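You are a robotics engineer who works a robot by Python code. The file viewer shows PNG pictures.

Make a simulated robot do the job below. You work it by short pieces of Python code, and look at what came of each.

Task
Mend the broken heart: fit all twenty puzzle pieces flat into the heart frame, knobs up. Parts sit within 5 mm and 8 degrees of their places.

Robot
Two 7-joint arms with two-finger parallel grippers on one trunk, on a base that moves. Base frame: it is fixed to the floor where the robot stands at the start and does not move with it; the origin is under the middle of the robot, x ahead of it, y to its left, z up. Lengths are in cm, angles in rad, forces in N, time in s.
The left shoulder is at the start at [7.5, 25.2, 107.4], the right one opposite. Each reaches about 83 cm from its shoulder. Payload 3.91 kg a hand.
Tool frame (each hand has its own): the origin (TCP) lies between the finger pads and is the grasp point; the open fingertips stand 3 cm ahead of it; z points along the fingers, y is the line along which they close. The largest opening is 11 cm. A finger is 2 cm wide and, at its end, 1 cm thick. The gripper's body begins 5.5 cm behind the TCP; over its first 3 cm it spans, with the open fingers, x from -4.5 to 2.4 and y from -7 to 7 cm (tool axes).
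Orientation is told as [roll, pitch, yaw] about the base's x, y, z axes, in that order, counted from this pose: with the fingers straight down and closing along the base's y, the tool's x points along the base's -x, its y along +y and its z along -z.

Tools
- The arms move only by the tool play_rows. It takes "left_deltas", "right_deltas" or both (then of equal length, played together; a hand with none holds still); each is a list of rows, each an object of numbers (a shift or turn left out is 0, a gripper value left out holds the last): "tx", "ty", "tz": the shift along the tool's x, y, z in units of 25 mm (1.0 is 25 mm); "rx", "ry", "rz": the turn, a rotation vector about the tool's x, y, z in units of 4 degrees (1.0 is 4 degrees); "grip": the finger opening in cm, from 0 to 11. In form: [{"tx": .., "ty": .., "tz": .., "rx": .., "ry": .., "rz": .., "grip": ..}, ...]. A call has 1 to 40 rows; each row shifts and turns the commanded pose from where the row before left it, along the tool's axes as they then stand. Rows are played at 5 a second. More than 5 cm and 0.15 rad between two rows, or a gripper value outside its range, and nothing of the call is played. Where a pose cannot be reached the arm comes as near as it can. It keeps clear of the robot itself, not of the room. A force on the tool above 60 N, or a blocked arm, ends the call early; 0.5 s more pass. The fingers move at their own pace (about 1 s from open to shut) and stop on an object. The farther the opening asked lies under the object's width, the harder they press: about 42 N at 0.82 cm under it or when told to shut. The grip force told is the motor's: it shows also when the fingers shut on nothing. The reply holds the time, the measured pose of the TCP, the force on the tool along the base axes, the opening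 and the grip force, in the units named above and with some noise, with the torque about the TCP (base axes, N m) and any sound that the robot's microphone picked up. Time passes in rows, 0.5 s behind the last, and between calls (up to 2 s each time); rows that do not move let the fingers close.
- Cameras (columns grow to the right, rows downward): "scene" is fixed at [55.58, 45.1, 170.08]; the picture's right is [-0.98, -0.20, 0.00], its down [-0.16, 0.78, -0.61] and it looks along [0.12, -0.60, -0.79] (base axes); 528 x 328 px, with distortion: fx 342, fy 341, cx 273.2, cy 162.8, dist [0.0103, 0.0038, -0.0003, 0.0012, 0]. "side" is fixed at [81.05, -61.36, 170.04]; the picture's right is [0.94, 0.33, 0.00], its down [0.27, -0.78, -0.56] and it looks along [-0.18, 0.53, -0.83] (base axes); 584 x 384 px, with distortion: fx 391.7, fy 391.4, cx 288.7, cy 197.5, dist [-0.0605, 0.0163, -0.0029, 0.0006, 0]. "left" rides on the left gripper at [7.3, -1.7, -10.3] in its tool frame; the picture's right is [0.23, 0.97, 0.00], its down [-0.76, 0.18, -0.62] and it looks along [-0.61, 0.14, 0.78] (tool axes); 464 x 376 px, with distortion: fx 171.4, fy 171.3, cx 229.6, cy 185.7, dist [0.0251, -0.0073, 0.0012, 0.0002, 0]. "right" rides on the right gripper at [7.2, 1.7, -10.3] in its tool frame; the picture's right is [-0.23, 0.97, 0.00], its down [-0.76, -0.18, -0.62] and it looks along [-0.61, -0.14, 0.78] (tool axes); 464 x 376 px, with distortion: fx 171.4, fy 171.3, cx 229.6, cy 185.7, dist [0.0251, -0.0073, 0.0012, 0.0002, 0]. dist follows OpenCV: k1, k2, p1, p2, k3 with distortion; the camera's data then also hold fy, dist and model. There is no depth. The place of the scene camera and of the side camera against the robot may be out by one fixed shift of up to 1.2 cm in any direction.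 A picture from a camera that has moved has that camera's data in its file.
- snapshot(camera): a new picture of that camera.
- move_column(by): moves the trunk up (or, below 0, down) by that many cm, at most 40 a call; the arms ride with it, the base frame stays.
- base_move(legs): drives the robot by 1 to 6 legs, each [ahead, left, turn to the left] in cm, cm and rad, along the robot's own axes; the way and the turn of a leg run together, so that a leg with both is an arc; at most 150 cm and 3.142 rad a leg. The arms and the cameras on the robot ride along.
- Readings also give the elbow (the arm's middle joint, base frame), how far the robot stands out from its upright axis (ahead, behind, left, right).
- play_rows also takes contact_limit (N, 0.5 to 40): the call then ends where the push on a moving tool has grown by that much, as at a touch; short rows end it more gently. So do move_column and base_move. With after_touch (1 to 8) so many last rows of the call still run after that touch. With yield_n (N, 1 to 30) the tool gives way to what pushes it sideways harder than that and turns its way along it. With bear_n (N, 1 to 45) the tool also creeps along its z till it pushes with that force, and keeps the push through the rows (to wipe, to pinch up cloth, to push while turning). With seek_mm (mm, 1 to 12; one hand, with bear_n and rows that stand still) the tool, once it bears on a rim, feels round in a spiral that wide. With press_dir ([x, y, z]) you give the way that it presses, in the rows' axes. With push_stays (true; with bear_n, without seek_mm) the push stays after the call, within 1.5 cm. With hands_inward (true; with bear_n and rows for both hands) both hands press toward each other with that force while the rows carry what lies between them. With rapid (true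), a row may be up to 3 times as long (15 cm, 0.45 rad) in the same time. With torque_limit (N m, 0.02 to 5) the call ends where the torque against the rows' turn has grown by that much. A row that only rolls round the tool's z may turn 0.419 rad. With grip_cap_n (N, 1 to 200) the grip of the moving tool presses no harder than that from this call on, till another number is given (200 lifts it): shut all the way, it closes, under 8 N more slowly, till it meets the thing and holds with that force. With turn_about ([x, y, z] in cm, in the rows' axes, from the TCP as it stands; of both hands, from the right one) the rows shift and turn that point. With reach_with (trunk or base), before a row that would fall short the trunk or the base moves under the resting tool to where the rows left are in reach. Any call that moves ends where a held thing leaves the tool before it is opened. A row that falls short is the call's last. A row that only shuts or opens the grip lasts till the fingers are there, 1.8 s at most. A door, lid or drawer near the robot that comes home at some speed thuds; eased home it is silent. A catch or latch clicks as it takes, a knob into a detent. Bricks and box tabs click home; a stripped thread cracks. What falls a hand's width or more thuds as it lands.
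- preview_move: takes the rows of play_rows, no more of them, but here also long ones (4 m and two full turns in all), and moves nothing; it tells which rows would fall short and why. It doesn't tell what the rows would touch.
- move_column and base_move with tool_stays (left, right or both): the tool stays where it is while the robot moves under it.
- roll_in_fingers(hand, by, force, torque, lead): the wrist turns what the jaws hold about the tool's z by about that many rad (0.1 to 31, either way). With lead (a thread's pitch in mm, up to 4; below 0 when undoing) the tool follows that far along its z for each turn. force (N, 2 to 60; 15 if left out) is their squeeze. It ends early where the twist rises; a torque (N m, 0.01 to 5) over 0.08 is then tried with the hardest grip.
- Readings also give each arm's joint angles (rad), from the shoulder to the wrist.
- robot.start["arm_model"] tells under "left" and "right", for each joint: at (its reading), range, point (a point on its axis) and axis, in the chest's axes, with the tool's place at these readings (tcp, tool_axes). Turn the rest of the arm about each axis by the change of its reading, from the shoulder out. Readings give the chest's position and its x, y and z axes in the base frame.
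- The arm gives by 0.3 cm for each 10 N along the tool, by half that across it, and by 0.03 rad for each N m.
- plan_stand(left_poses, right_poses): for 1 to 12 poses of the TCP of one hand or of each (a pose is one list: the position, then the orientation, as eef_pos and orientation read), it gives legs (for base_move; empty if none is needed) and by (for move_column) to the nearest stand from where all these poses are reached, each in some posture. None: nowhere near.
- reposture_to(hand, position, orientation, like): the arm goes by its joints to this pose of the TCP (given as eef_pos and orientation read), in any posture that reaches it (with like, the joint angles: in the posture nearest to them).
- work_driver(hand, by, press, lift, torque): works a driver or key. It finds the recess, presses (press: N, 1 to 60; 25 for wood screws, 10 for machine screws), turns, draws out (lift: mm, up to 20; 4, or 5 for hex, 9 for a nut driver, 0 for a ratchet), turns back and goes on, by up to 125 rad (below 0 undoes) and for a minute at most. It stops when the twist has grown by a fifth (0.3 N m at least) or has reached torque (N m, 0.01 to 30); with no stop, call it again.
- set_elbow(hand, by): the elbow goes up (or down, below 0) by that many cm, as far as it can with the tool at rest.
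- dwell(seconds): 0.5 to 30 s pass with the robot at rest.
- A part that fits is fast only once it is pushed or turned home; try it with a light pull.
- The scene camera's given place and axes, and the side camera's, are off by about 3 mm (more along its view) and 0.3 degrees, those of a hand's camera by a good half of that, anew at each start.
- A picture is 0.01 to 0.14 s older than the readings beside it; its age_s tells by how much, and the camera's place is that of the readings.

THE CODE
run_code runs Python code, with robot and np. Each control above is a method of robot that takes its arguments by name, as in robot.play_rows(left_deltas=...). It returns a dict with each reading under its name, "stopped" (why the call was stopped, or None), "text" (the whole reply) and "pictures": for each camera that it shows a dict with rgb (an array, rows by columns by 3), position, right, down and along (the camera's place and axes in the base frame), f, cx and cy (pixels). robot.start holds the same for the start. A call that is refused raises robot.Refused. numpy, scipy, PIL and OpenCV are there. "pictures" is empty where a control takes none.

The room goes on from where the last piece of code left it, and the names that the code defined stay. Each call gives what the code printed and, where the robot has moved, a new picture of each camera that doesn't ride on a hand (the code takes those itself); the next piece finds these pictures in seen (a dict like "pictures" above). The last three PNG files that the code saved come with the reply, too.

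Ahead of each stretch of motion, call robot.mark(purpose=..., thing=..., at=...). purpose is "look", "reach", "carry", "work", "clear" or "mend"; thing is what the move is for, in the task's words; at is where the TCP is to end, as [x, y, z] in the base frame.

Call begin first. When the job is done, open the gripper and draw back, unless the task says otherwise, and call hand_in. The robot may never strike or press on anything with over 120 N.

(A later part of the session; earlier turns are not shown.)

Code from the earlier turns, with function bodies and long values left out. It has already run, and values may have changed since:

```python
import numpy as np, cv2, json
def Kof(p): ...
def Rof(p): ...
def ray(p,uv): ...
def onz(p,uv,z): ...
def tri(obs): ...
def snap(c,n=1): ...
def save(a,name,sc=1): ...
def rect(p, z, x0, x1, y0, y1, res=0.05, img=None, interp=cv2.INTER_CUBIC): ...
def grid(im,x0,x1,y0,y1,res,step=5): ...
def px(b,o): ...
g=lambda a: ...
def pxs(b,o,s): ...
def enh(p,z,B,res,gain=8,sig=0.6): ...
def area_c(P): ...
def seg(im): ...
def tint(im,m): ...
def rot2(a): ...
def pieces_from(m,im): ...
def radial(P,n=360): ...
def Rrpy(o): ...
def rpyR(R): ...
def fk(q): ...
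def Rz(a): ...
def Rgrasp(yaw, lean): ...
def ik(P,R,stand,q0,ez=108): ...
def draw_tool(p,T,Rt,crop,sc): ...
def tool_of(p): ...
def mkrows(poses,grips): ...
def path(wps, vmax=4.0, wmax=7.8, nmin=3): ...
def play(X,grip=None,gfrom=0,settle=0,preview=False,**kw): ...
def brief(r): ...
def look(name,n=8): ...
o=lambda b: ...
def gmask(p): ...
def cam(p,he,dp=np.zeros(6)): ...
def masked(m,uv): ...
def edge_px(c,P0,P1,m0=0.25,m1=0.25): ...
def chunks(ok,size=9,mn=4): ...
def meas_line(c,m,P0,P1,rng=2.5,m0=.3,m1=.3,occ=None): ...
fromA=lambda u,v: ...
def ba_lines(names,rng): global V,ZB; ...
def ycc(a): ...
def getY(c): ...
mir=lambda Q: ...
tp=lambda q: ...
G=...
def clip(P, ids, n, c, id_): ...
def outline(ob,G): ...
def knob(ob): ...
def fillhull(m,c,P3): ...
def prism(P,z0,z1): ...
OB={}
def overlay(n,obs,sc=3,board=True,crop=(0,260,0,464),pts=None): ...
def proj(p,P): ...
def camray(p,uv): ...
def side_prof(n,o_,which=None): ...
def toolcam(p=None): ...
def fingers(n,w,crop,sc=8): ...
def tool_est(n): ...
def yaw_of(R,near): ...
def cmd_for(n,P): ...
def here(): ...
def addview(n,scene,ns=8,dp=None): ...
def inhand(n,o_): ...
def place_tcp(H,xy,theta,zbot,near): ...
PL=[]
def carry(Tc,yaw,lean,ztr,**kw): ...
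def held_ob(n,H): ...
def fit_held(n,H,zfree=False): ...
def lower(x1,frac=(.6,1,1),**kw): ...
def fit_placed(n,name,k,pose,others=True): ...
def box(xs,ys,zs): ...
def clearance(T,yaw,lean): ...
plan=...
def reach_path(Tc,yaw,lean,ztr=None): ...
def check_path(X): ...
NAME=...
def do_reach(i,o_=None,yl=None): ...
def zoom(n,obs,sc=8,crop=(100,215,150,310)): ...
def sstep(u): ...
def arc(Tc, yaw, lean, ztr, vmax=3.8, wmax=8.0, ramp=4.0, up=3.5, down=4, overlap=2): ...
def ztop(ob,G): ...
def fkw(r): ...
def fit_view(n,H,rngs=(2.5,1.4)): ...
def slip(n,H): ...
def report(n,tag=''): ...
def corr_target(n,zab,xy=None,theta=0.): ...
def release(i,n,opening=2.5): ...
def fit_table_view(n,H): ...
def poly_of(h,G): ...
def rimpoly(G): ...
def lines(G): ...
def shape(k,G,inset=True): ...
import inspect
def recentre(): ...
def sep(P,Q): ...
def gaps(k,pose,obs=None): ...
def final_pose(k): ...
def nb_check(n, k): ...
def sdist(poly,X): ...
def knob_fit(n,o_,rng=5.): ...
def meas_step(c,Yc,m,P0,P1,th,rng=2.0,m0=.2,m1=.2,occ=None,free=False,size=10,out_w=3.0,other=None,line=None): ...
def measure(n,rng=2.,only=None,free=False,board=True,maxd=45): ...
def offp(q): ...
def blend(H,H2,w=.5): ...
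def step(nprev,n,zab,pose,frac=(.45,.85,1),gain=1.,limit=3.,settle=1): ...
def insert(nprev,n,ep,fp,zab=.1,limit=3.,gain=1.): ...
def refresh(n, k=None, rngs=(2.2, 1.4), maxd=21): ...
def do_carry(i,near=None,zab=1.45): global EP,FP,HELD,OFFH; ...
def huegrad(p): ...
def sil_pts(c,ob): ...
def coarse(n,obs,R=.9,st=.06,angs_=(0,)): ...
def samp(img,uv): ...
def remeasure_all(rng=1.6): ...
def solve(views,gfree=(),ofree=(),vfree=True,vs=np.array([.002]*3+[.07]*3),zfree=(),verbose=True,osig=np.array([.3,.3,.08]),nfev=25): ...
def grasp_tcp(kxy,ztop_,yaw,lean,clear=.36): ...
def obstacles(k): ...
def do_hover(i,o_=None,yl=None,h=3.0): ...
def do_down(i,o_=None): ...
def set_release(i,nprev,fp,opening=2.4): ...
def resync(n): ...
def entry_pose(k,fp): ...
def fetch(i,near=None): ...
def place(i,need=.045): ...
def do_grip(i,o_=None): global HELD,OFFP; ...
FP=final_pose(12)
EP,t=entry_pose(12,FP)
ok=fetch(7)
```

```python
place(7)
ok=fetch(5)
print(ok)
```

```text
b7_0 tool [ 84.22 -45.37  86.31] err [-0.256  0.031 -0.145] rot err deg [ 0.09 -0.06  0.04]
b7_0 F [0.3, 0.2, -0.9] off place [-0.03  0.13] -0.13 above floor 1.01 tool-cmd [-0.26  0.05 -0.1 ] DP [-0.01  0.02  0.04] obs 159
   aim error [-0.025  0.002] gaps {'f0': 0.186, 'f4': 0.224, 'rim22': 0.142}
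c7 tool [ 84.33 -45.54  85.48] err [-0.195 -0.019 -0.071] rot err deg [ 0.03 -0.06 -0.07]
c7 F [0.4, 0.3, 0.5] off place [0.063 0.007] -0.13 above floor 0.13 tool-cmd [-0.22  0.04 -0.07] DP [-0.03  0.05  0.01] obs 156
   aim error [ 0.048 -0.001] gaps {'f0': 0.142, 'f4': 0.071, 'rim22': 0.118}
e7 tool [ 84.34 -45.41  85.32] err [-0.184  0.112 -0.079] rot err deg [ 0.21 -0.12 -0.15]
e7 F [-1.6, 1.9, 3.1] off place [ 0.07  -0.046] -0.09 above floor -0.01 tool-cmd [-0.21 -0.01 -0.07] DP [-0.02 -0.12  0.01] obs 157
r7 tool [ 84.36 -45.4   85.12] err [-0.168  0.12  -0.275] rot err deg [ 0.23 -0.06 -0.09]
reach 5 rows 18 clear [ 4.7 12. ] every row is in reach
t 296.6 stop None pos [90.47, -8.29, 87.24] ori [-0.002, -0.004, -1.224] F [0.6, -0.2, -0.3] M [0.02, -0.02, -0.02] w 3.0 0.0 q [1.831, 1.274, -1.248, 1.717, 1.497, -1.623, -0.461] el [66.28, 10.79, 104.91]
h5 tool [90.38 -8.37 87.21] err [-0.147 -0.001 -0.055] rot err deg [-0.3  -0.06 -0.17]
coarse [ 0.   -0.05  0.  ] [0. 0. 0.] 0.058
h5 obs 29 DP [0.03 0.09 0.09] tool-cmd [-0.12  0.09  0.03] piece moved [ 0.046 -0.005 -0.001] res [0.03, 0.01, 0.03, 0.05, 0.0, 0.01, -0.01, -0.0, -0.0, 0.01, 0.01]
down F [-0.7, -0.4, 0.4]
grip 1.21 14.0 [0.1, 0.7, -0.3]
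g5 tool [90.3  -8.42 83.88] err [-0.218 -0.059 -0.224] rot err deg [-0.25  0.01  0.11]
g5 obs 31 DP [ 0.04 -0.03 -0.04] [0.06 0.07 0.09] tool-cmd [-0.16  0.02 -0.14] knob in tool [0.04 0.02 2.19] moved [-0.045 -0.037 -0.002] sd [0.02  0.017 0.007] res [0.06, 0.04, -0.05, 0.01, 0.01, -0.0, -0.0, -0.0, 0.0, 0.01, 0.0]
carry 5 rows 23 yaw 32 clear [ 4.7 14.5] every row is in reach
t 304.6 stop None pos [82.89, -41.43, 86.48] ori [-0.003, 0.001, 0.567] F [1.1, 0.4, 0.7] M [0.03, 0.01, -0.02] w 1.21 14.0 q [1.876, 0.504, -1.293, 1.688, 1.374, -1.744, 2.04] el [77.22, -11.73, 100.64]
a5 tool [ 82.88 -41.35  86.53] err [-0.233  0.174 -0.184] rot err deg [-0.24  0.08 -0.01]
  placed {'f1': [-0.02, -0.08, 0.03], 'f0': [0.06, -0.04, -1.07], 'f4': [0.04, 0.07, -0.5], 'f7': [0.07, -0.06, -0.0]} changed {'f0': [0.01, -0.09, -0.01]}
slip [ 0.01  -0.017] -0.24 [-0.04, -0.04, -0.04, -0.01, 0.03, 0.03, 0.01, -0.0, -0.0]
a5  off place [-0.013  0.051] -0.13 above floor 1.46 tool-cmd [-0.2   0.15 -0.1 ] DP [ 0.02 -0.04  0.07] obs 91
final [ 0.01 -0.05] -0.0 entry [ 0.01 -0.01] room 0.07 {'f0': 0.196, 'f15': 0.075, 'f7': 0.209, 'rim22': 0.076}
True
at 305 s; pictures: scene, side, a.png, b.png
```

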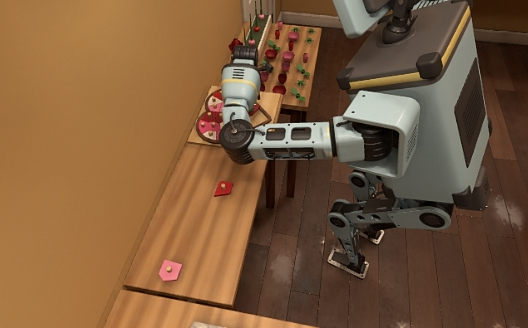

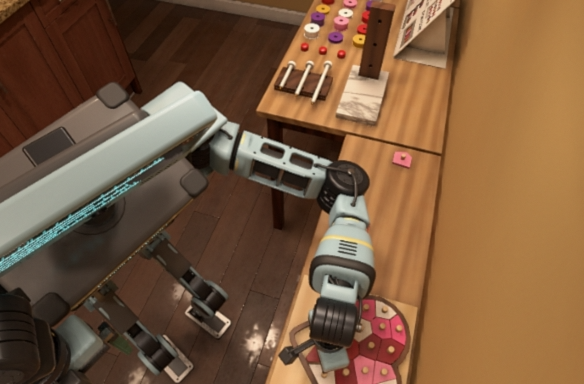

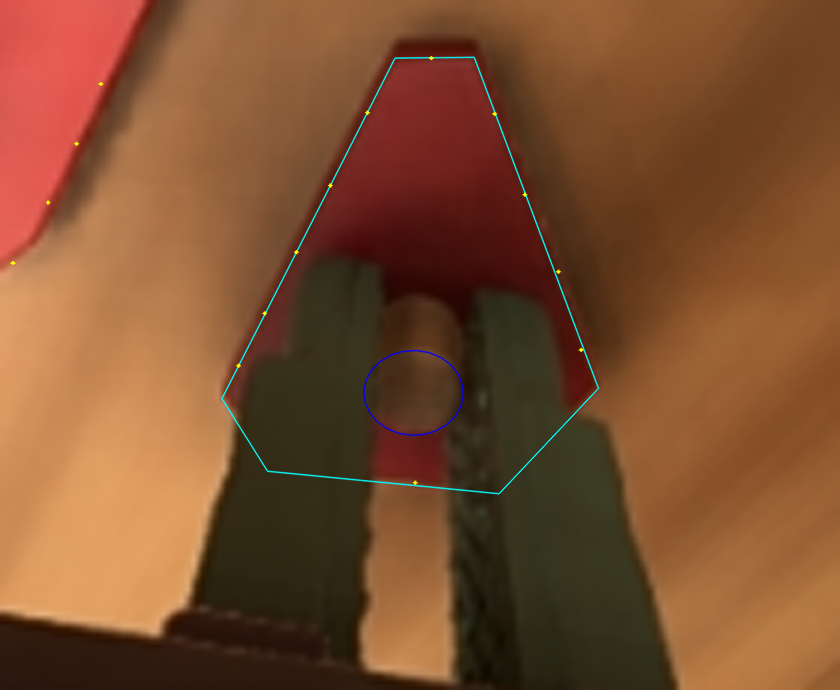

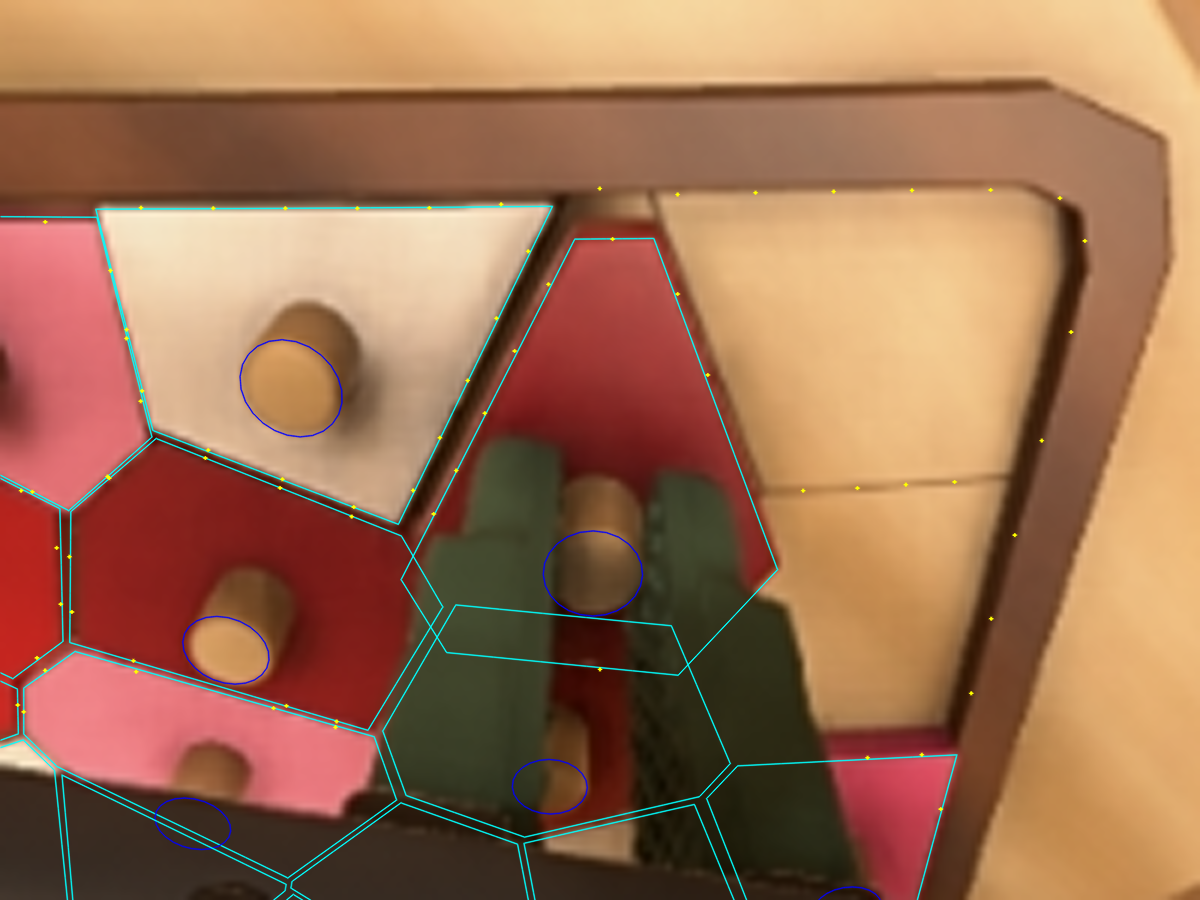

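```python
place(5)
ok=fetch(17)
print(ok)
```

```text
b5_0 tool [ 83.05 -41.48  86.14] err [-0.094  0.104 -0.146] rot err deg [-0.21  0.04 -0.09]
b5_0 F [-0.3, 0.3, -0.3] off place [ 0.162 -0.065] -0.21 above floor 0.97 tool-cmd [-0.05  0.1  -0.16] DP [ 0.04 -0.03 -0.02] obs 83
   aim error [ 0.148 -0.053] gaps {'f0': 0.039, 'f15': -0.012, 'f7': 0.109, 'rim22': 0.14}
b5_1 tool [ 82.88 -41.56  86.27] err [-0.158 -0.013 -0.07 ] rot err deg [-0.25 -0.08 -0.28]
b5_1 F [0.2, 0.7, -0.4] off place [ 0.004 -0.033] -0.23 above floor 1.07 tool-cmd [-0.11  0.09 -0.12] DP [ 0.05  0.08 -0.06] obs 80
   aim error [-0.01  -0.021] gaps {'f0': 0.197, 'f15': 0.091, 'f7': 0.184, 'rim22': 0.053}
c5 tool [ 82.86 -41.48  85.25] err [-0.196  0.088 -0.126] rot err deg [-0.13  0.02  0.09]
c5 F [1.5, 1.2, 0.2] off place [ 0.007 -0.089] 0.3 above floor 0.05 tool-cmd [-0.12  0.06 -0.16] DP [ 0.07 -0.04 -0.05] obs 71
   aim error [-0.007 -0.038] gaps {'f0': 0.173, 'f15': 0.134, 'f7': 0.122, 'rim22': 0.011}
e5 tool [ 82.89 -41.6   85.2 ] err [-0.166 -0.03  -0.095] rot err deg [-0.06 -0.2  -0.12]
e5 F [2.7, 2.4, 0.3] off place [ 0.014 -0.116] -0.18 above floor 0.06 tool-cmd [-0.11  0.03 -0.08] DP [0.06 0.03 0.  ] obs 71
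r5 tool [ 82.94 -41.75  85.2 ] err [-0.107 -0.189 -0.095] rot err deg [ 0.08 -0.17 -0.18]
reach 17 rows 24 clear [ 4.9 14.5] every row is in reach
t 315.4 stop None pos [89.83, 19.18, 87.0] ori [0.001, 0.004, 1.132] F [-0.6, 1.1, 0.2] M [0.0, -0.01, 0.04] w 3.0 0.1 q [1.611, 1.536, -1.086, 1.178, 1.567, -1.546, 1.108] el [59.44, 15.22, 106.64]
h17 tool [89.84 19.43 87.04] err [-0.079  0.189 -0.224] rot err deg [-0.27  0.12 -0.2 ]
coarse [0.  0.1 0. ] [0. 0. 0.] 0.046
h17 obs 11 DP [-0.   -0.    0.05] tool-cmd [-0.08  0.19 -0.18] piece moved [ 0.034  0.09  -0.001] res [-0.01, 0.01, -0.01, 0.0, 0.02, -0.01, 0.01, 0.01, -0.0, -0.01, -0.0]
down F [0.3, 1.8, 0.5]
grip 1.18 14.4 [0.1, 0.7, 0.2]
g17 tool [89.69 19.16 84.16] err [-0.176 -0.046 -0.151] rot err deg [-0.19  0.09 -0.21]
g17 obs 11 DP [-0.02 -0.    0.  ] [ 0.    0.   -0.04] tool-cmd [-0.17 -0.05 -0.19] knob in tool [-0.06  0.01  2.35] moved [-0.074 -0.195 -0.001] sd [0.074 0.073 0.004] res [-0.01, -0.0, -0.02, 0.02, -0.0, -0.0, 0.01, 0.0, 0.0, -0.0, 0.01]
carry 17 rows 26 yaw -65 clear [ 4.9 22.3] every row is in reach
t 323.7 stop None pos [82.04, -36.25, 86.72] ori [-0.002, -0.001, -1.128] F [-0.5, -0.1, 0.2] M [-0.01, -0.04, -0.01] w 1.17 14.7 q [1.833, 0.658, -1.262, 1.84, 1.389, -1.754, 0.34] el [76.14, -6.2, 100.68]
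a17 tool [ 82.02 -36.19  86.62] err [-0.141 -0.029 -0.241] rot err deg [-0.07  0.17  0.25]
  placed {'f11': [0.01, -0.03, 0.14], 'f13': [-0.1, -0.03, 0.07], 'f3': [-0.08, -0.02, -0.51]} changed {}
slip [0.043 0.027] 0.58 [-0.01, 0.06, -0.01, -0.04, 0.02, -0.01, 0.01, 0.0, -0.01, 0.0, 0.05, -0.09]
a17  off place [-0.049 -0.206] 0.34 above floor 1.41 tool-cmd [-0.17  0.03 -0.14] DP [-0.03  0.09  0.08] obs 111
final [-0.04 -0.05] -0.1 entry [-0.08 -0.13] room 0.10 {'f15': 0.1, 'f3': 0.218, 'f5': 0.147, 'rim1': 0.104}
True
at 324 s; pictures: scene, side, a.png, b.png
```

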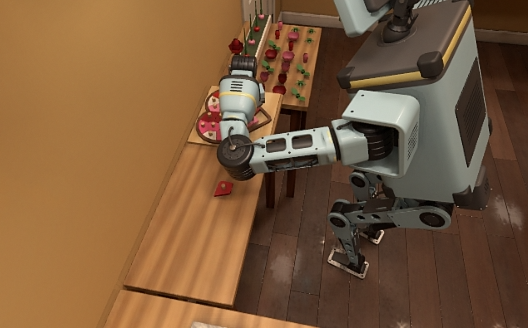

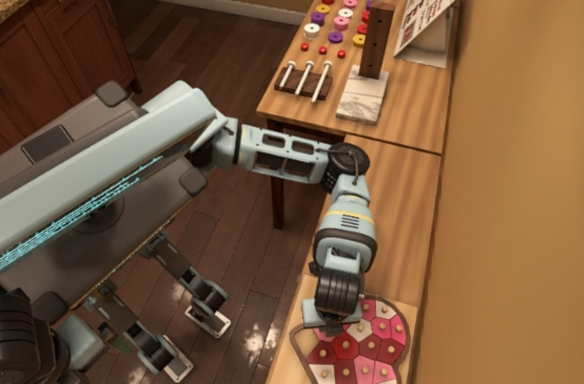

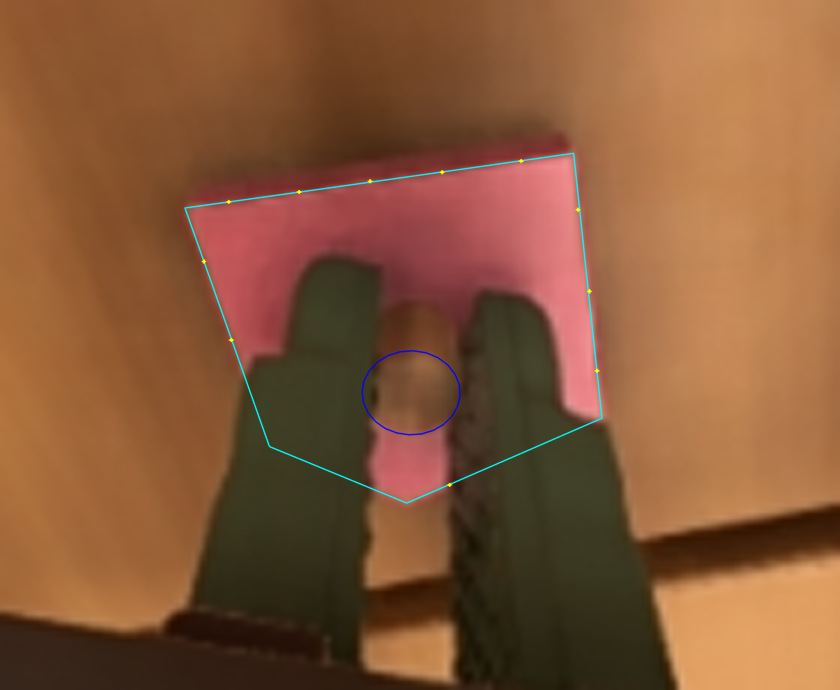

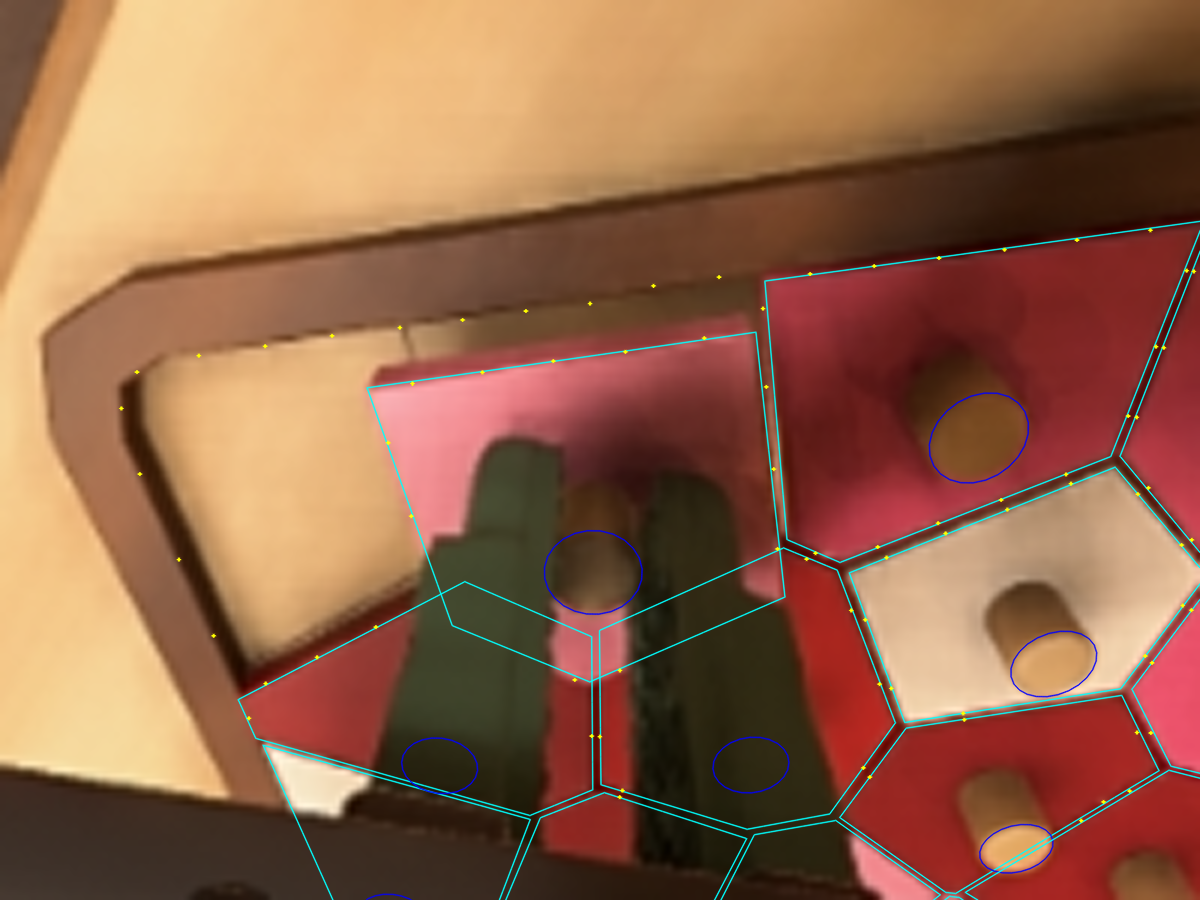

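```python
place(17)
ok=fetch(6)
print(ok)
```

```text
b17_0 tool [ 81.94 -36.07  86.29] err [-0.194  0.017 -0.193] rot err deg [-0.11  0.26  0.15]
b17_0 F [0.7, 0.0, -1.1] off place [-0.057 -0.138] -0.15 above floor 0.93 tool-cmd [-0.14  0.03 -0.24] DP [ 0.03  0.03 -0.07] obs 97
   aim error [ 0.024 -0.005] gaps {'f15': 0.074, 'f3': 0.209, 'f5': 0.138, 'rim1': 0.122}
c17 tool [ 82.03 -36.02  85.5 ] err [-0.12  -0.021 -0.151] rot err deg [-0.04  0.19  0.19]
c17 F [-0.4, -0.3, 0.3] off place [-0.059 -0.051] -0.16 above floor 0.20 tool-cmd [-0.16  0.03 -0.14] DP [-0.04  0.08 -0.01] obs 91
   aim error [-0.018  0.002] gaps {'f15': 0.11, 'f3': 0.144, 'f5': 0.224, 'rim1': 0.061}
e17 tool [ 82.06 -36.02  85.3 ] err [-0.088 -0.023 -0.134] rot err deg [0.   0.12 0.13]
e17 F [0.4, -0.8, 1.4] off place [-0.028 -0.126] -0.15 above floor 0.01 tool-cmd [-0.13 -0.05 -0.12] DP [-0.04  0.01  0.  ] obs 92
r17 tool [ 82.07 -36.02  85.3 ] err [-0.08  -0.019 -0.138] rot err deg [0.03 0.13 0.12]
reach 6 rows 23 clear [11.9 22.5] every row is in reach
t 332.3 stop None pos [83.42, -8.27, 86.87] ori [0.0, -0.003, 1.049] F [0.2, -0.2, -0.1] M [0.01, -0.01, 0.01] w 2.99 0.1 q [1.593, 1.421, -1.045, 2.011, 1.503, -1.607, 1.957] el [61.86, 13.81, 105.4]
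h6 tool [83.31 -8.32 87.13] err [-0.147  0.117 -0.168] rot err deg [ 0.06 -0.06  0.21]
coarse [-0.1  0.   0. ] [0. 0. 0.] 0.06
h6 obs 13 DP [ 0.    0.   -0.09] tool-cmd [-0.15  0.11 -0.26] piece moved [-0.09  -0.043 -0.008] res [-0.01, -0.0, 0.0, -0.0, -0.02, -0.02, 0.01, -0.0, -0.01, -0.0, 0.03, 0.03, 0.01]
down F [-0.9, 0.7, -0.8]
grip 1.2 14.6 [0.0, 0.3, 0.1]
g6 tool [83.12 -8.6  84.25] err [-0.227 -0.01  -0.149] rot err deg [ 0.03 -0.13  0.08]
g6 obs 10 DP [-0.02  0.02  0.  ] [-0.  -0.  -0.1] tool-cmd [-0.23 -0.01 -0.26] knob in tool [-0.06  0.04  2.37] moved [-0.068 -0.056  0.004] sd [0.074 0.074 0.006] res [-0.01, -0.01, -0.0, -0.02, 0.0, -0.0, -0.01, 0.01, 0.04, 0.01]
carry 6 rows 26 yaw -72 clear [12. 20.] every row is in reach
t 340.7 stop None pos [78.85, -39.85, 86.7] ori [0.005, -0.003, -1.251] F [0.0, 0.1, -0.2] M [0.01, -0.01, -0.03] w 1.2 14.7 q [1.89, 0.571, -1.342, 1.874, 1.41, -1.726, 0.356] el [76.68, -9.17, 101.73]
a6 tool [ 78.67 -39.75  86.7 ] err [-0.174  0.011 -0.205] rot err deg [ 0.1  -0.31  0.47]
  placed {'f11': [-0.0, -0.03, 0.14], 'f13': [-0.09, -0.02, 0.23], 'f15': [-0.07, -0.02, 0.23], 'f3': [-0.07, -0.02, -0.57], 'f17': [-0.02, -0.12, -0.28]} changed {}
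slip [0.017 0.006] -0.31 [0.0, -0.05, 0.04, 0.03, -0.01, 0.01, 0.0, -0.01, 0.0, -0.01, -0.02]
a6  off place [ 0.089 -0.134] 0.5 above floor 1.35 tool-cmd [-0.09 -0.03 -0.22] DP [ 0.07 -0.04 -0.03] obs 130
final [-0.   -0.03] 0.1 entry [-0.   -0.03] room 0.05 {'f5': 0.175, 'f17': 0.054, 'rim0': 0.084, 'rim1': 0.088, 'rim22': 0.048, 'rim23': 0.057}
True
at 341 s; pictures: scene, side, a.png, b.png
```

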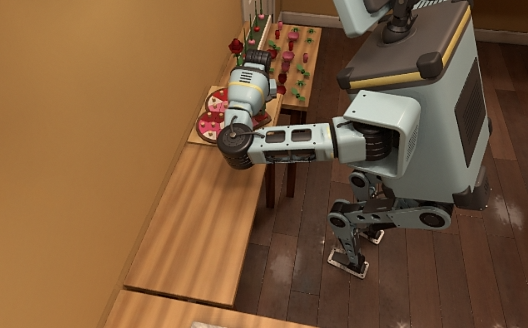

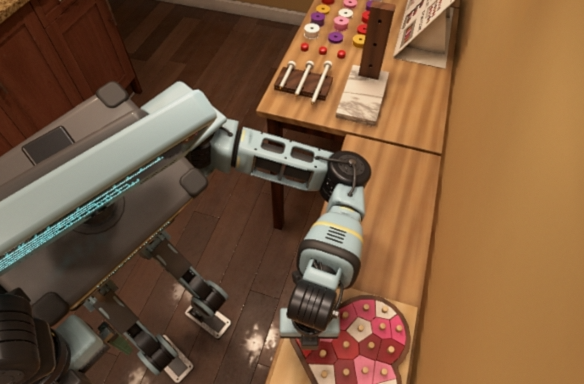

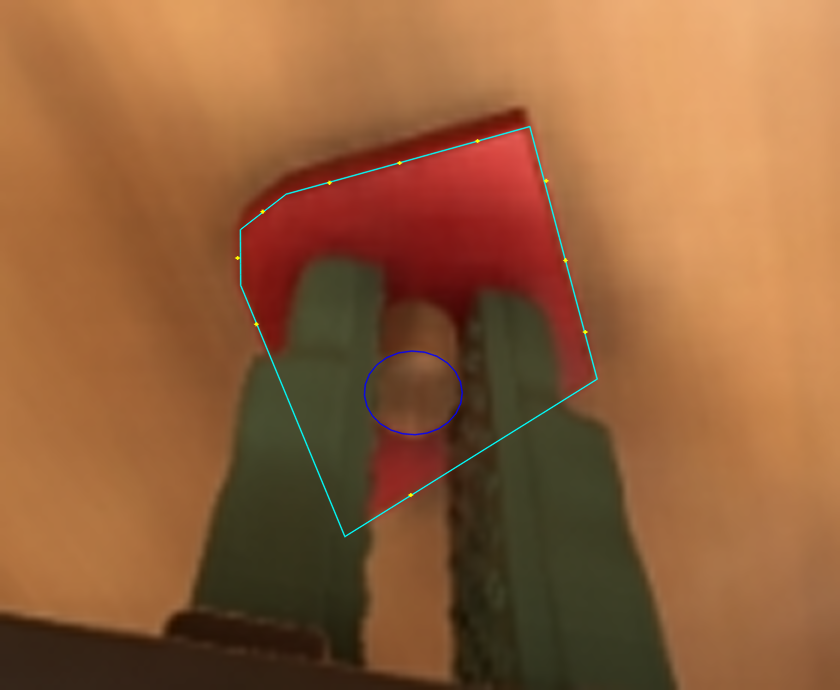

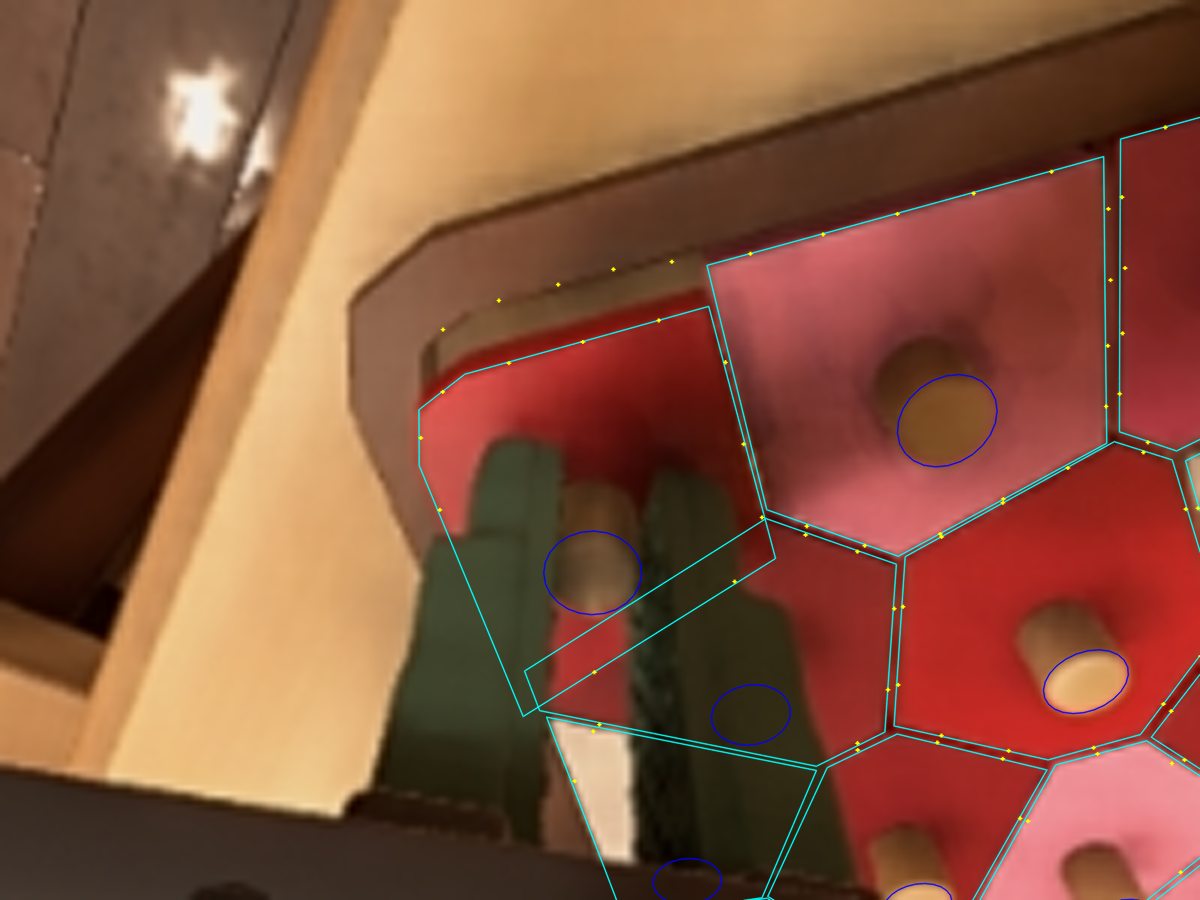

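```python
place(6)
print(PL)
import inspect
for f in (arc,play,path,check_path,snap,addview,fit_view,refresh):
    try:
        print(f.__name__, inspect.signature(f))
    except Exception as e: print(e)
```

```text
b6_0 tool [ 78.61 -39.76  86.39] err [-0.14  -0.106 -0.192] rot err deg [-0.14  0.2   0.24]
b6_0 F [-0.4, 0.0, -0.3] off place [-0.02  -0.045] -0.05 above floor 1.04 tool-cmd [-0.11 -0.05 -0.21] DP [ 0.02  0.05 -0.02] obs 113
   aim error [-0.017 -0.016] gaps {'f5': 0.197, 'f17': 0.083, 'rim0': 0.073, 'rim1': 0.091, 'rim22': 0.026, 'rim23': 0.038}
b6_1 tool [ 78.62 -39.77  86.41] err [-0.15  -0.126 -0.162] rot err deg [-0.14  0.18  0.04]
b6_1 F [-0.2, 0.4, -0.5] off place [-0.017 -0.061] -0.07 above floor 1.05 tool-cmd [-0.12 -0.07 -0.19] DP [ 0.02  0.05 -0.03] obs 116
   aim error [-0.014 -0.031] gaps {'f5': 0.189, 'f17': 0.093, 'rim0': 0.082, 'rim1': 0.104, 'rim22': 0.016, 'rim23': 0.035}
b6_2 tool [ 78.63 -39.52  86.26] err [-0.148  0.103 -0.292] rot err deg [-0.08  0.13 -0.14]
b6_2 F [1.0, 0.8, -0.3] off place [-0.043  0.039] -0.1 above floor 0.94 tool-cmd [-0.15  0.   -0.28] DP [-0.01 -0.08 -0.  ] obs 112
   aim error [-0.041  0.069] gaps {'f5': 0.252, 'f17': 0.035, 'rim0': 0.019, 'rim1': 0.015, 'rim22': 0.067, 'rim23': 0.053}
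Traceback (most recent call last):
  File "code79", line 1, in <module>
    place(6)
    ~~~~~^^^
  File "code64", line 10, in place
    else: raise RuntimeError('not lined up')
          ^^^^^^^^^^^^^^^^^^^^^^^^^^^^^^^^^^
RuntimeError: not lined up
at 344 s; pictures: scene, side
```

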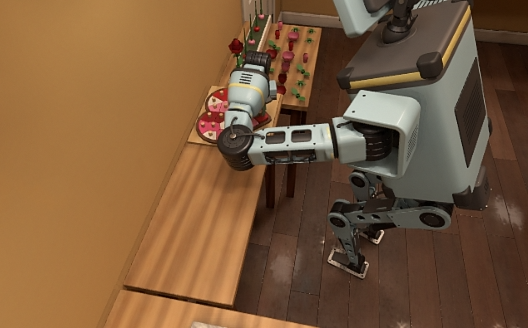

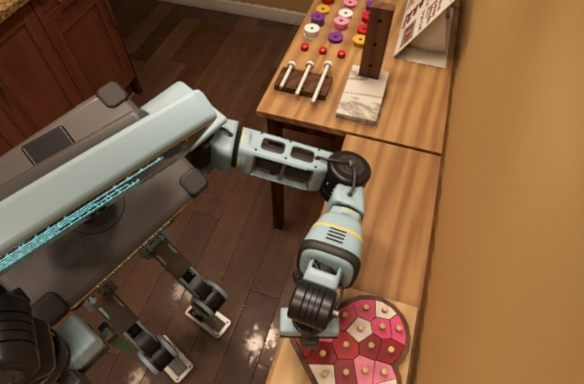

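```python
robot.mark(purpose='carry',thing=NAME[6]+' puzzle piece',at=[78.65,-39.65,85.35])
r=insert('b6_2','c6',EP,FP,gain=.5)
print(r['stopped'],r['left_contact_force'])
if r['stopped']: resync('c6')
elif OB['c6']['z']-G['zb']-G['pb']<.35: set_release(6,'c6',FP)
print(PL)
```

```text
c6 tool [ 78.73 -39.57  85.63] err [-0.082  0.122 -0.086] rot err deg [-0.11  0.2   0.14]
c6 F [-0.8, -0.5, -1.1] off place [ 0.025 -0.014] 0.46 above floor 0.17 tool-cmd [-0.13  0.02 -0.22] DP [-0.05 -0.11 -0.13] obs 112
   aim error [0.028 0.016] gaps {'f5': 0.138, 'f17': 0.016, 'rim0': 0.104, 'rim1': 0.085, 'rim22': 0.071, 'rim23': 0.081}
None [-0.8, -0.5, -1.1]
e6 tool [ 78.74 -39.71  85.32] err [-0.072 -0.017 -0.206] rot err deg [-0.07  0.22  0.5 ]
e6 F [-0.5, 0.1, 1.0] off place [ 0.032 -0.031] 0.46 above floor -0.03 tool-cmd [-0.12  0.   -0.23] DP [-0.07  0.02 -0.03] obs 111
r6 tool [ 78.73 -39.69  85.23] err [-0.085  0.001 -0.298] rot err deg [-0.01  0.    0.02]
['f10', 'f14', 'f18', 'f2', 'f16', 'f12', 'f8', 'f9', 'f19', 'f1', 'f0', 'f4', 'f11', 'f13', 'f15', 'f3', 'f7', 'f5', 'f17', 'f6']
at 346 s; pictures: scene, side
```

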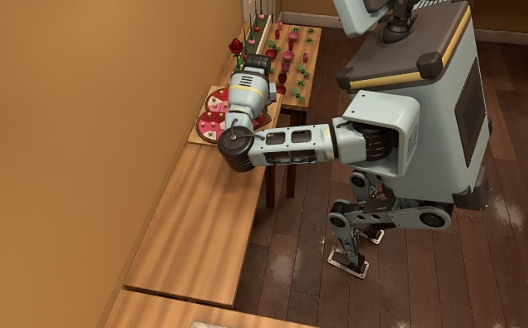

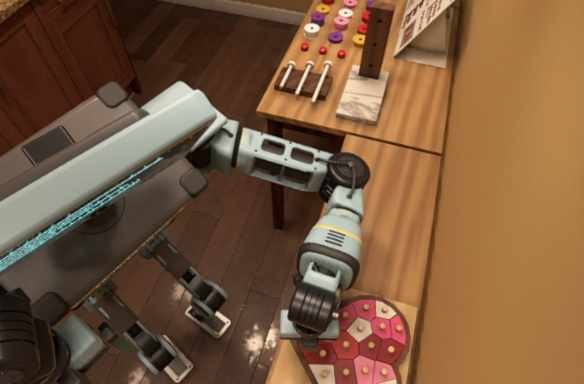

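```python
x0=here()[0];print(x0)
X=path([(x0[0],x0[1],x0[2]+3.5,x0[3],0),(77.5,-41.0,97,x0[3],0)],vmax=3.0)
print(X.round(1),check_path(X))
pv=play(X,grip=6,gfrom=3,preview=True);print(pv['text'])
robot.mark(purpose='clear',thing='heart puzzle',at=[77.5,-41.0,97.0])
r=play(X,grip=6,gfrom=3,settle=1)
print(r['stopped'],r['text'])
p=robot.snapshot(camera='left')['pictures']['left']
from PIL import Image
im=Image.fromarray(p['rgb']);im=im.resize((im.width*3,im.height*3),Image.BICUBIC);im.save('a.png')
```

```text
[ 78.81578217 -39.69125779  85.52847492 -72.07504046   0.        ]
[[ 78.8 -39.7  86.4 -72.1   0. ]
 [ 78.8 -39.7  89.  -72.1   0. ]
 [ 78.6 -40.   91.8 -72.1   0. ]
 [ 78.  -40.5  94.6 -72.1   0. ]
 [ 77.6 -40.9  96.4 -72.1   0. ]
 [ 77.5 -41.   97.  -72.1   0. ]] [17.  19.4]
every row is in reach
None time_s: 347.9
left_eef_pos: [77.54, -40.99, 96.81]
left_orientation: [0.0, -0.004, -1.256]
left_contact_force: [-0.2, -0.3, 0.3]
left_moment: [0.0, 0.02, 0.0]
left_grip_width: 5.97
left_grasp_force: 0.2
left_joint angles: [2.136, 0.531, -1.351, 1.855, 1.653, -1.784, 0.417]
left_elbow: [77.56, -10.69, 109.0]
right_eef_pos: [53.61, -62.5, 114.65]
right_orientation: [0.0, -0.001, -0.34]
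right_contact_force: [-0.4, -1.2, -0.2]
right_moment: [0.0, -0.02, 0.01]
right_grip_width: 11.01
right_grasp_force: 0.0
right_joint angles: [0.206, 2.442, 1.075, 2.115, -0.623, 1.518, -1.997]
right_elbow: [30.86, -83.34, 132.65]
left joints allow a turn about the tool's z of: [3.316, -2.618]
trunk travel left (down, up): [-33.8, 17.6]
robot x, y, heading: [28.72, -35.6, -0.345]
stands out: [53.4, 30.8, 46.2, 52.1]
chest position: [34.43, -37.45, 108.77]
chest axes: [[0.8058, -0.284, -0.5196], [0.3324, 0.9431, 0.0], [0.4901, -0.1727, 0.8544]]
at 348 s; pictures: scene, side, a.png
```

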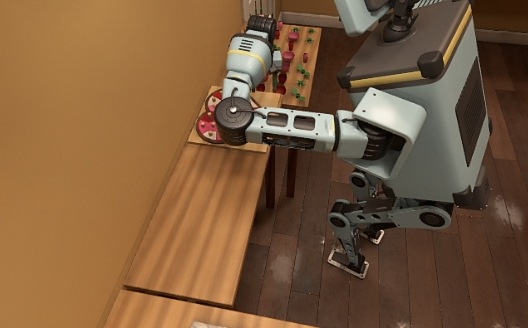

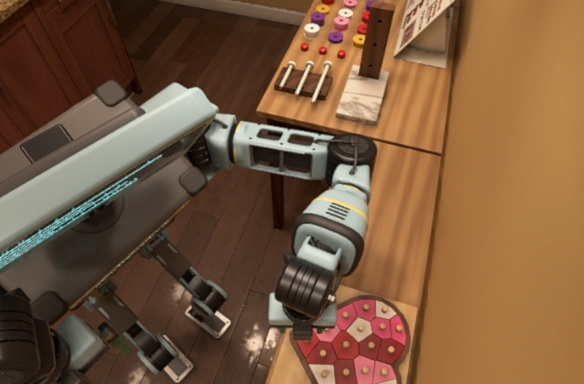

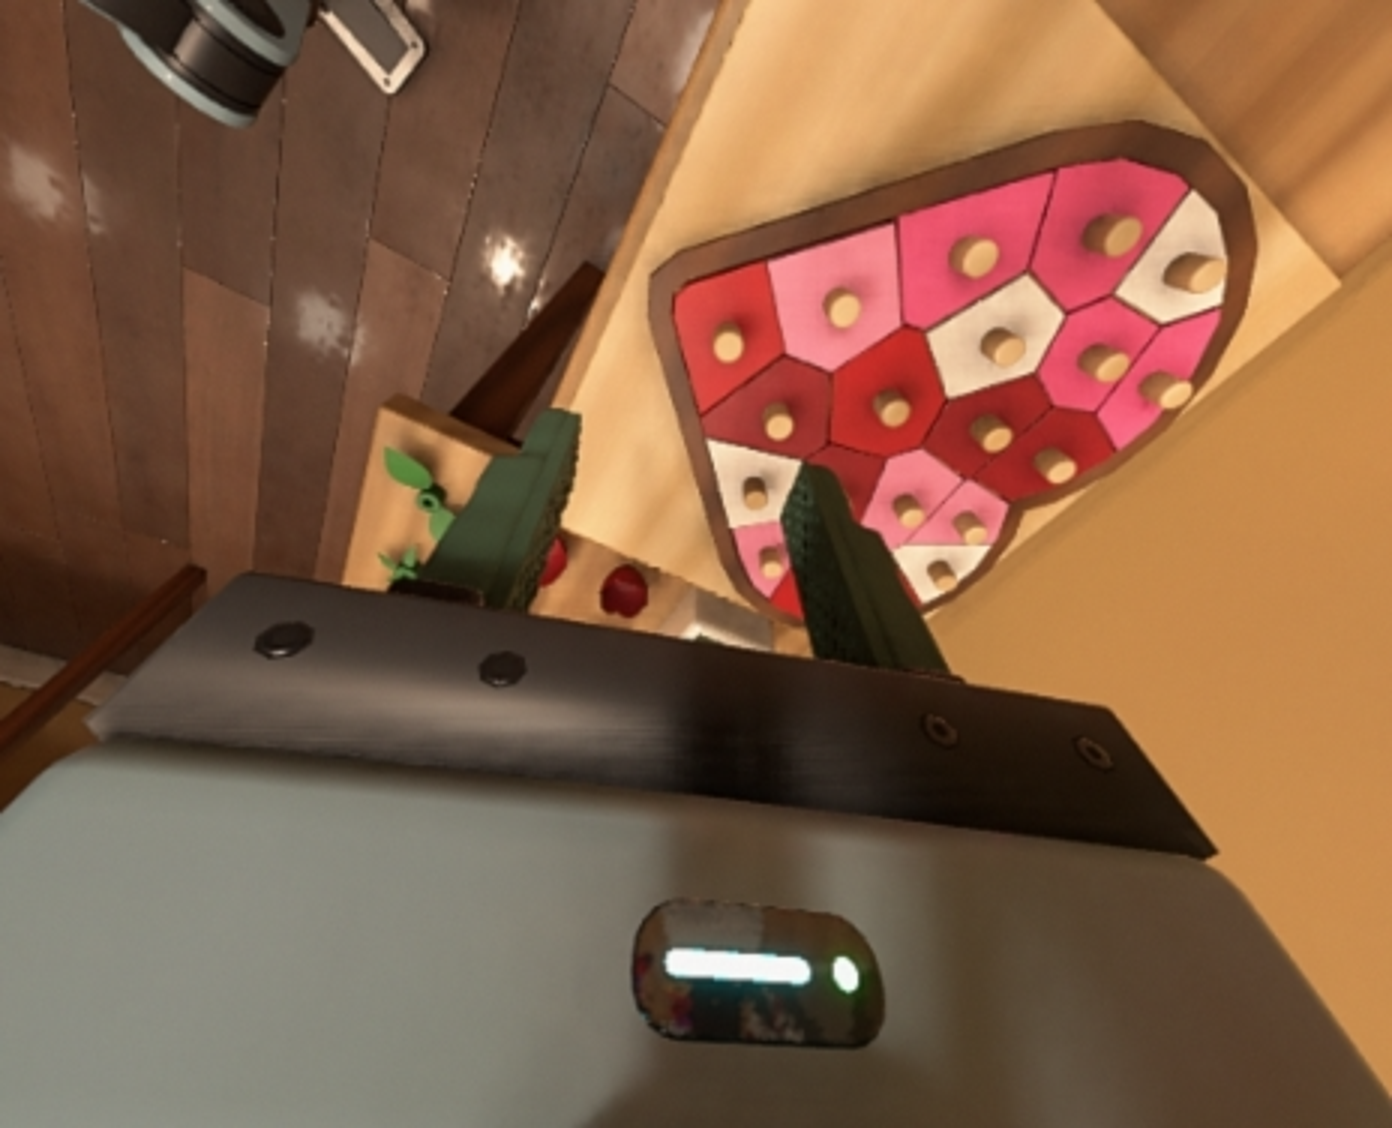

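```python
addview('z1',PL,8)
im=overlay('z1',PL,6,board=False,crop=(30,220,205,430));save(im,'a.png')
print({q:offp(q) for q in PL})
x0=here()[0]
X=path([(69.,-24.,103.,-50.,0)],vmax=3.5)
print(X.round(1),check_path(X))
print(play(X,grip=9,preview=True)['text'])
```

```text
z1 tool [ 77.38 -41.01  96.95] err [-0.115 -0.005 -0.048] rot err deg [-0.1   0.13  0.17]
{'f10': [0.02, 0.02, -0.48], 'f14': [0.04, -0.01, -0.15], 'f18': [0.06, 0.03, -1.04], 'f2': [0.02, 0.1, -0.24], 'f16': [-0.01, 0.04, -0.75], 'f12': [0.03, 0.03, 0.28], 'f8': [0.01, 0.07, 0.19], 'f9': [0.02, 0.06, 0.5], 'f19': [-0.08, 0.04, 0.29], 'f1': [-0.02, -0.08, 0.03], 'f0': [0.06, -0.04, -1.07], 'f4': [0.04, 0.07, -0.5], 'f11': [-0.0, -0.03, 0.14], 'f13': [-0.09, -0.02, 0.23], 'f15': [-0.07, -0.02, 0.23], 'f3': [-0.07, -0.02, -0.57], 'f7': [0.07, -0.06, -0.0], 'f5': [0.01, -0.12, -0.18], 'f17': [-0.02, -0.12, -0.28], 'f6': [0.03, -0.03, 0.46]}
[[ 77.1 -40.1  97.3 -71.    0. ]
 [ 75.8 -37.5  98.2 -67.6   0. ]
 [ 74.4 -34.8  99.2 -64.    0. ]
 [ 73.  -32.  100.2 -60.4   0. ]
 [ 71.6 -29.3 101.1 -56.8   0. ]
 [ 70.3 -26.5 102.1 -53.3   0. ]
 [ 69.3 -24.6 102.8 -50.8   0. ]
 [ 69.  -24.  103.  -50.    0. ]] [18.8 20.5]
every row is in reach
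at 348 s; pictures: scene, side, a.png
```

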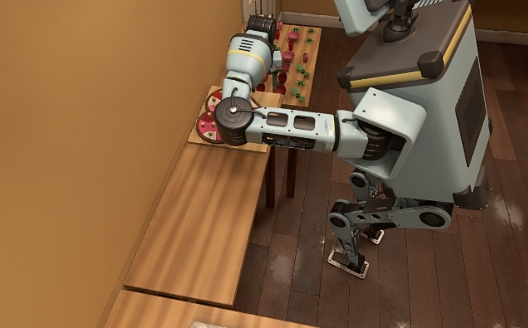

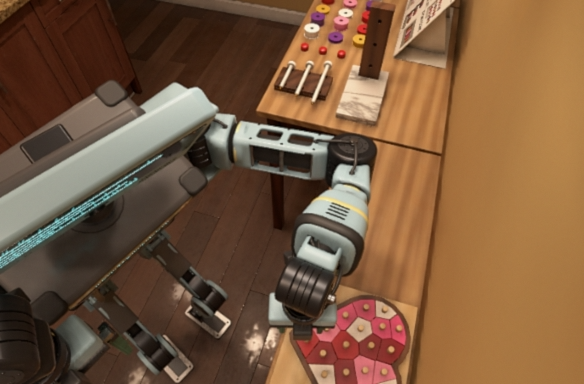

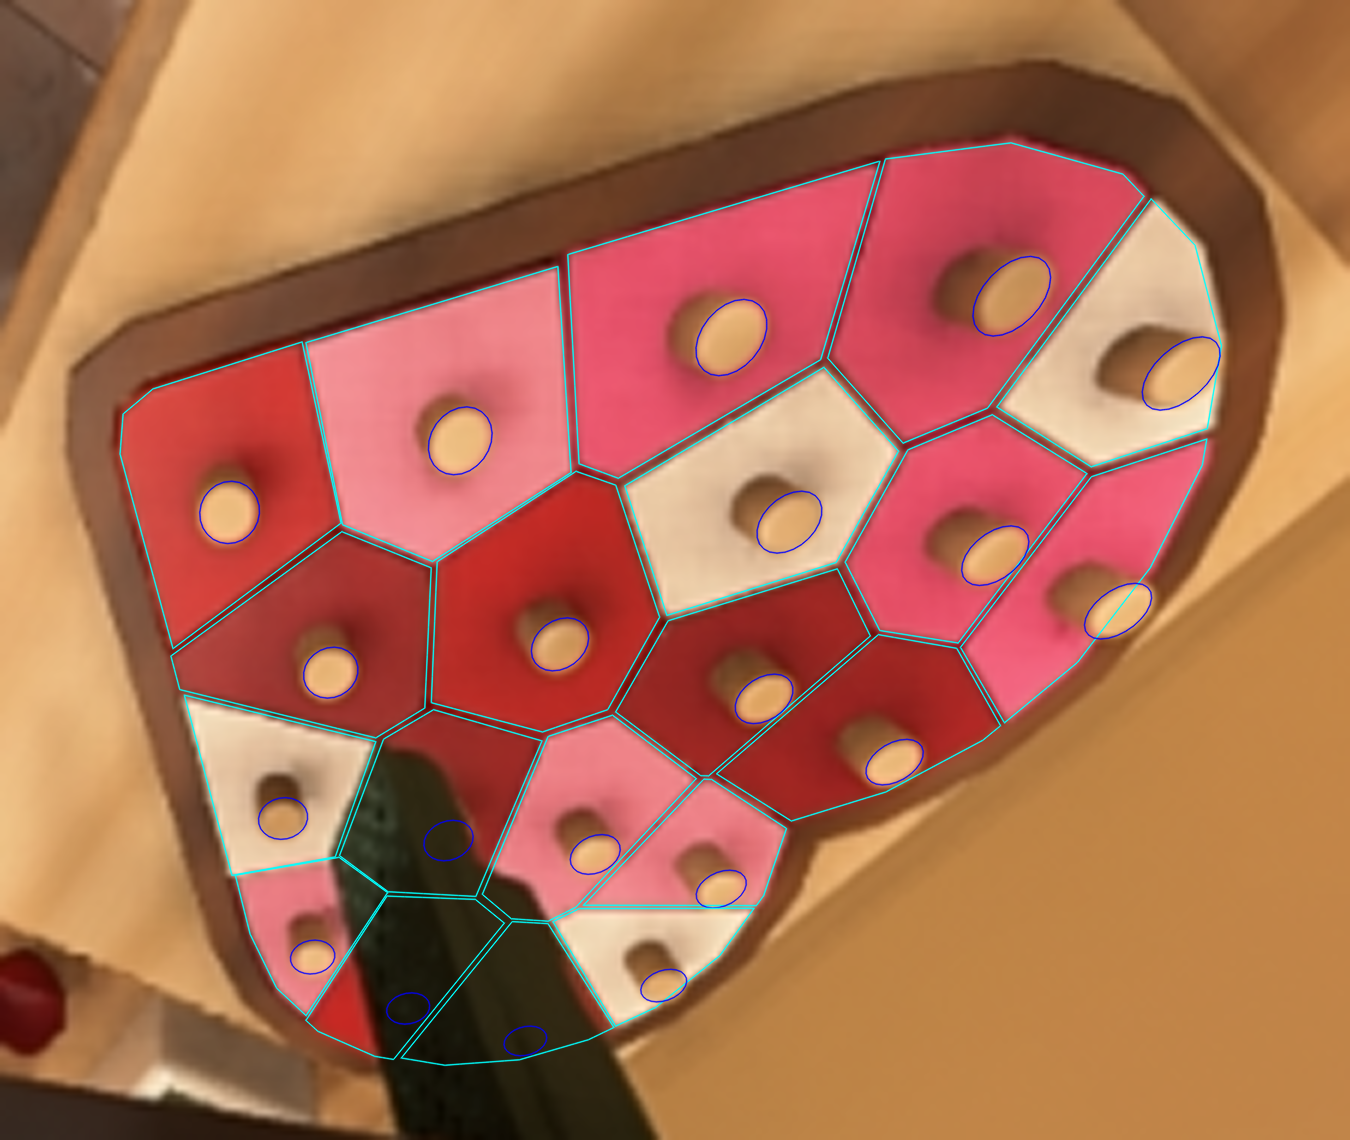

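```python
def pr(T,yaw,P):
    R=Rgrasp(yaw,0);q=(np.array(P)-T)@R-[7.3,-1.7,-10.3]
    a=q@[-.61,.14,.78];return np.c_[229.6+171.4*(q@[.23,.97,0])/a,185.7+171.3*(q@[-.76,.18,-.62])/a].round()
pts=np.array([np.r_[knob(OB[q]),83.4] for q in PL])
T=np.array([71.,-38.,106.]);uv=pr(T,-35,pts);print(dict(zip(PL,uv.tolist())))
X=path([(*T,-35.,0)],vmax=3.5)
pv=play(X,grip=11,preview=True)['text'];print(check_path(X),pv)
if 'every row is in reach' in pv:
    robot.mark(purpose='clear',thing='heart puzzle',at=T.tolist())
    r=play(X,grip=11,settle=1);print(r['stopped'],r['text'])
    addview('z2',PL,8)
    im=overlay('z2',PL,7,board=False,crop=(90,240,150,340));save(im,'a.png')
    im=overlay('z2',[],7,board=False,crop=(90,240,150,340));save(im,'b.png')
```

```text
{'f10': [246.0, 194.0], 'f14': [266.0, 188.0], 'f18': [253.0, 203.0], 'f2': [272.0, 199.0], 'f16': [243.0, 209.0], 'f12': [292.0, 196.0], 'f8': [228.0, 209.0], 'f9': [287.0, 187.0], 'f19': [303.0, 181.0], 'f1': [219.0, 200.0], 'f0': [234.0, 185.0], 'f4': [214.0, 189.0], 'f11': [276.0, 175.0], 'f13': [297.0, 169.0], 'f15': [254.0, 174.0], 'f3': [280.0, 159.0], 'f7': [221.0, 174.0], 'f5': [234.0, 164.0], 'f17': [257.0, 152.0], 'f6': [236.0, 145.0]}
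Traceback (most recent call last):
  File "code84", line 7, in <module>
    pv=play(X,grip=11,preview=True)['text'];print(check_path(X),pv)
                                                  ~~~~~~~~~~^^^
  File "code31", line 15, in check_path
    c=np.array([clearance(x[:3],x[3],x[4]) for x in X]);return c.min(0).round(1)
                ~~~~~~~~~^^^^^^^^^^^^^^^^^
  File "code30", line 10, in clearance
    return (102.6-.018*Q[:,1]-Q[:,0]).min(),np.hypot(Q[:,0]-ROSE[0],Q[:,1]-ROSE[1])[Q[:,2]<103].min()-4
                                            ~~~~~~~~~~~~~~~~~~~~~~~~~~~~~~~~~~~~~~~~~~~~~~~~~~~~~~~^^
ValueError: zero-size array to reduction operation minimum which has no identity
at 348 s; pictures: scene, side
```

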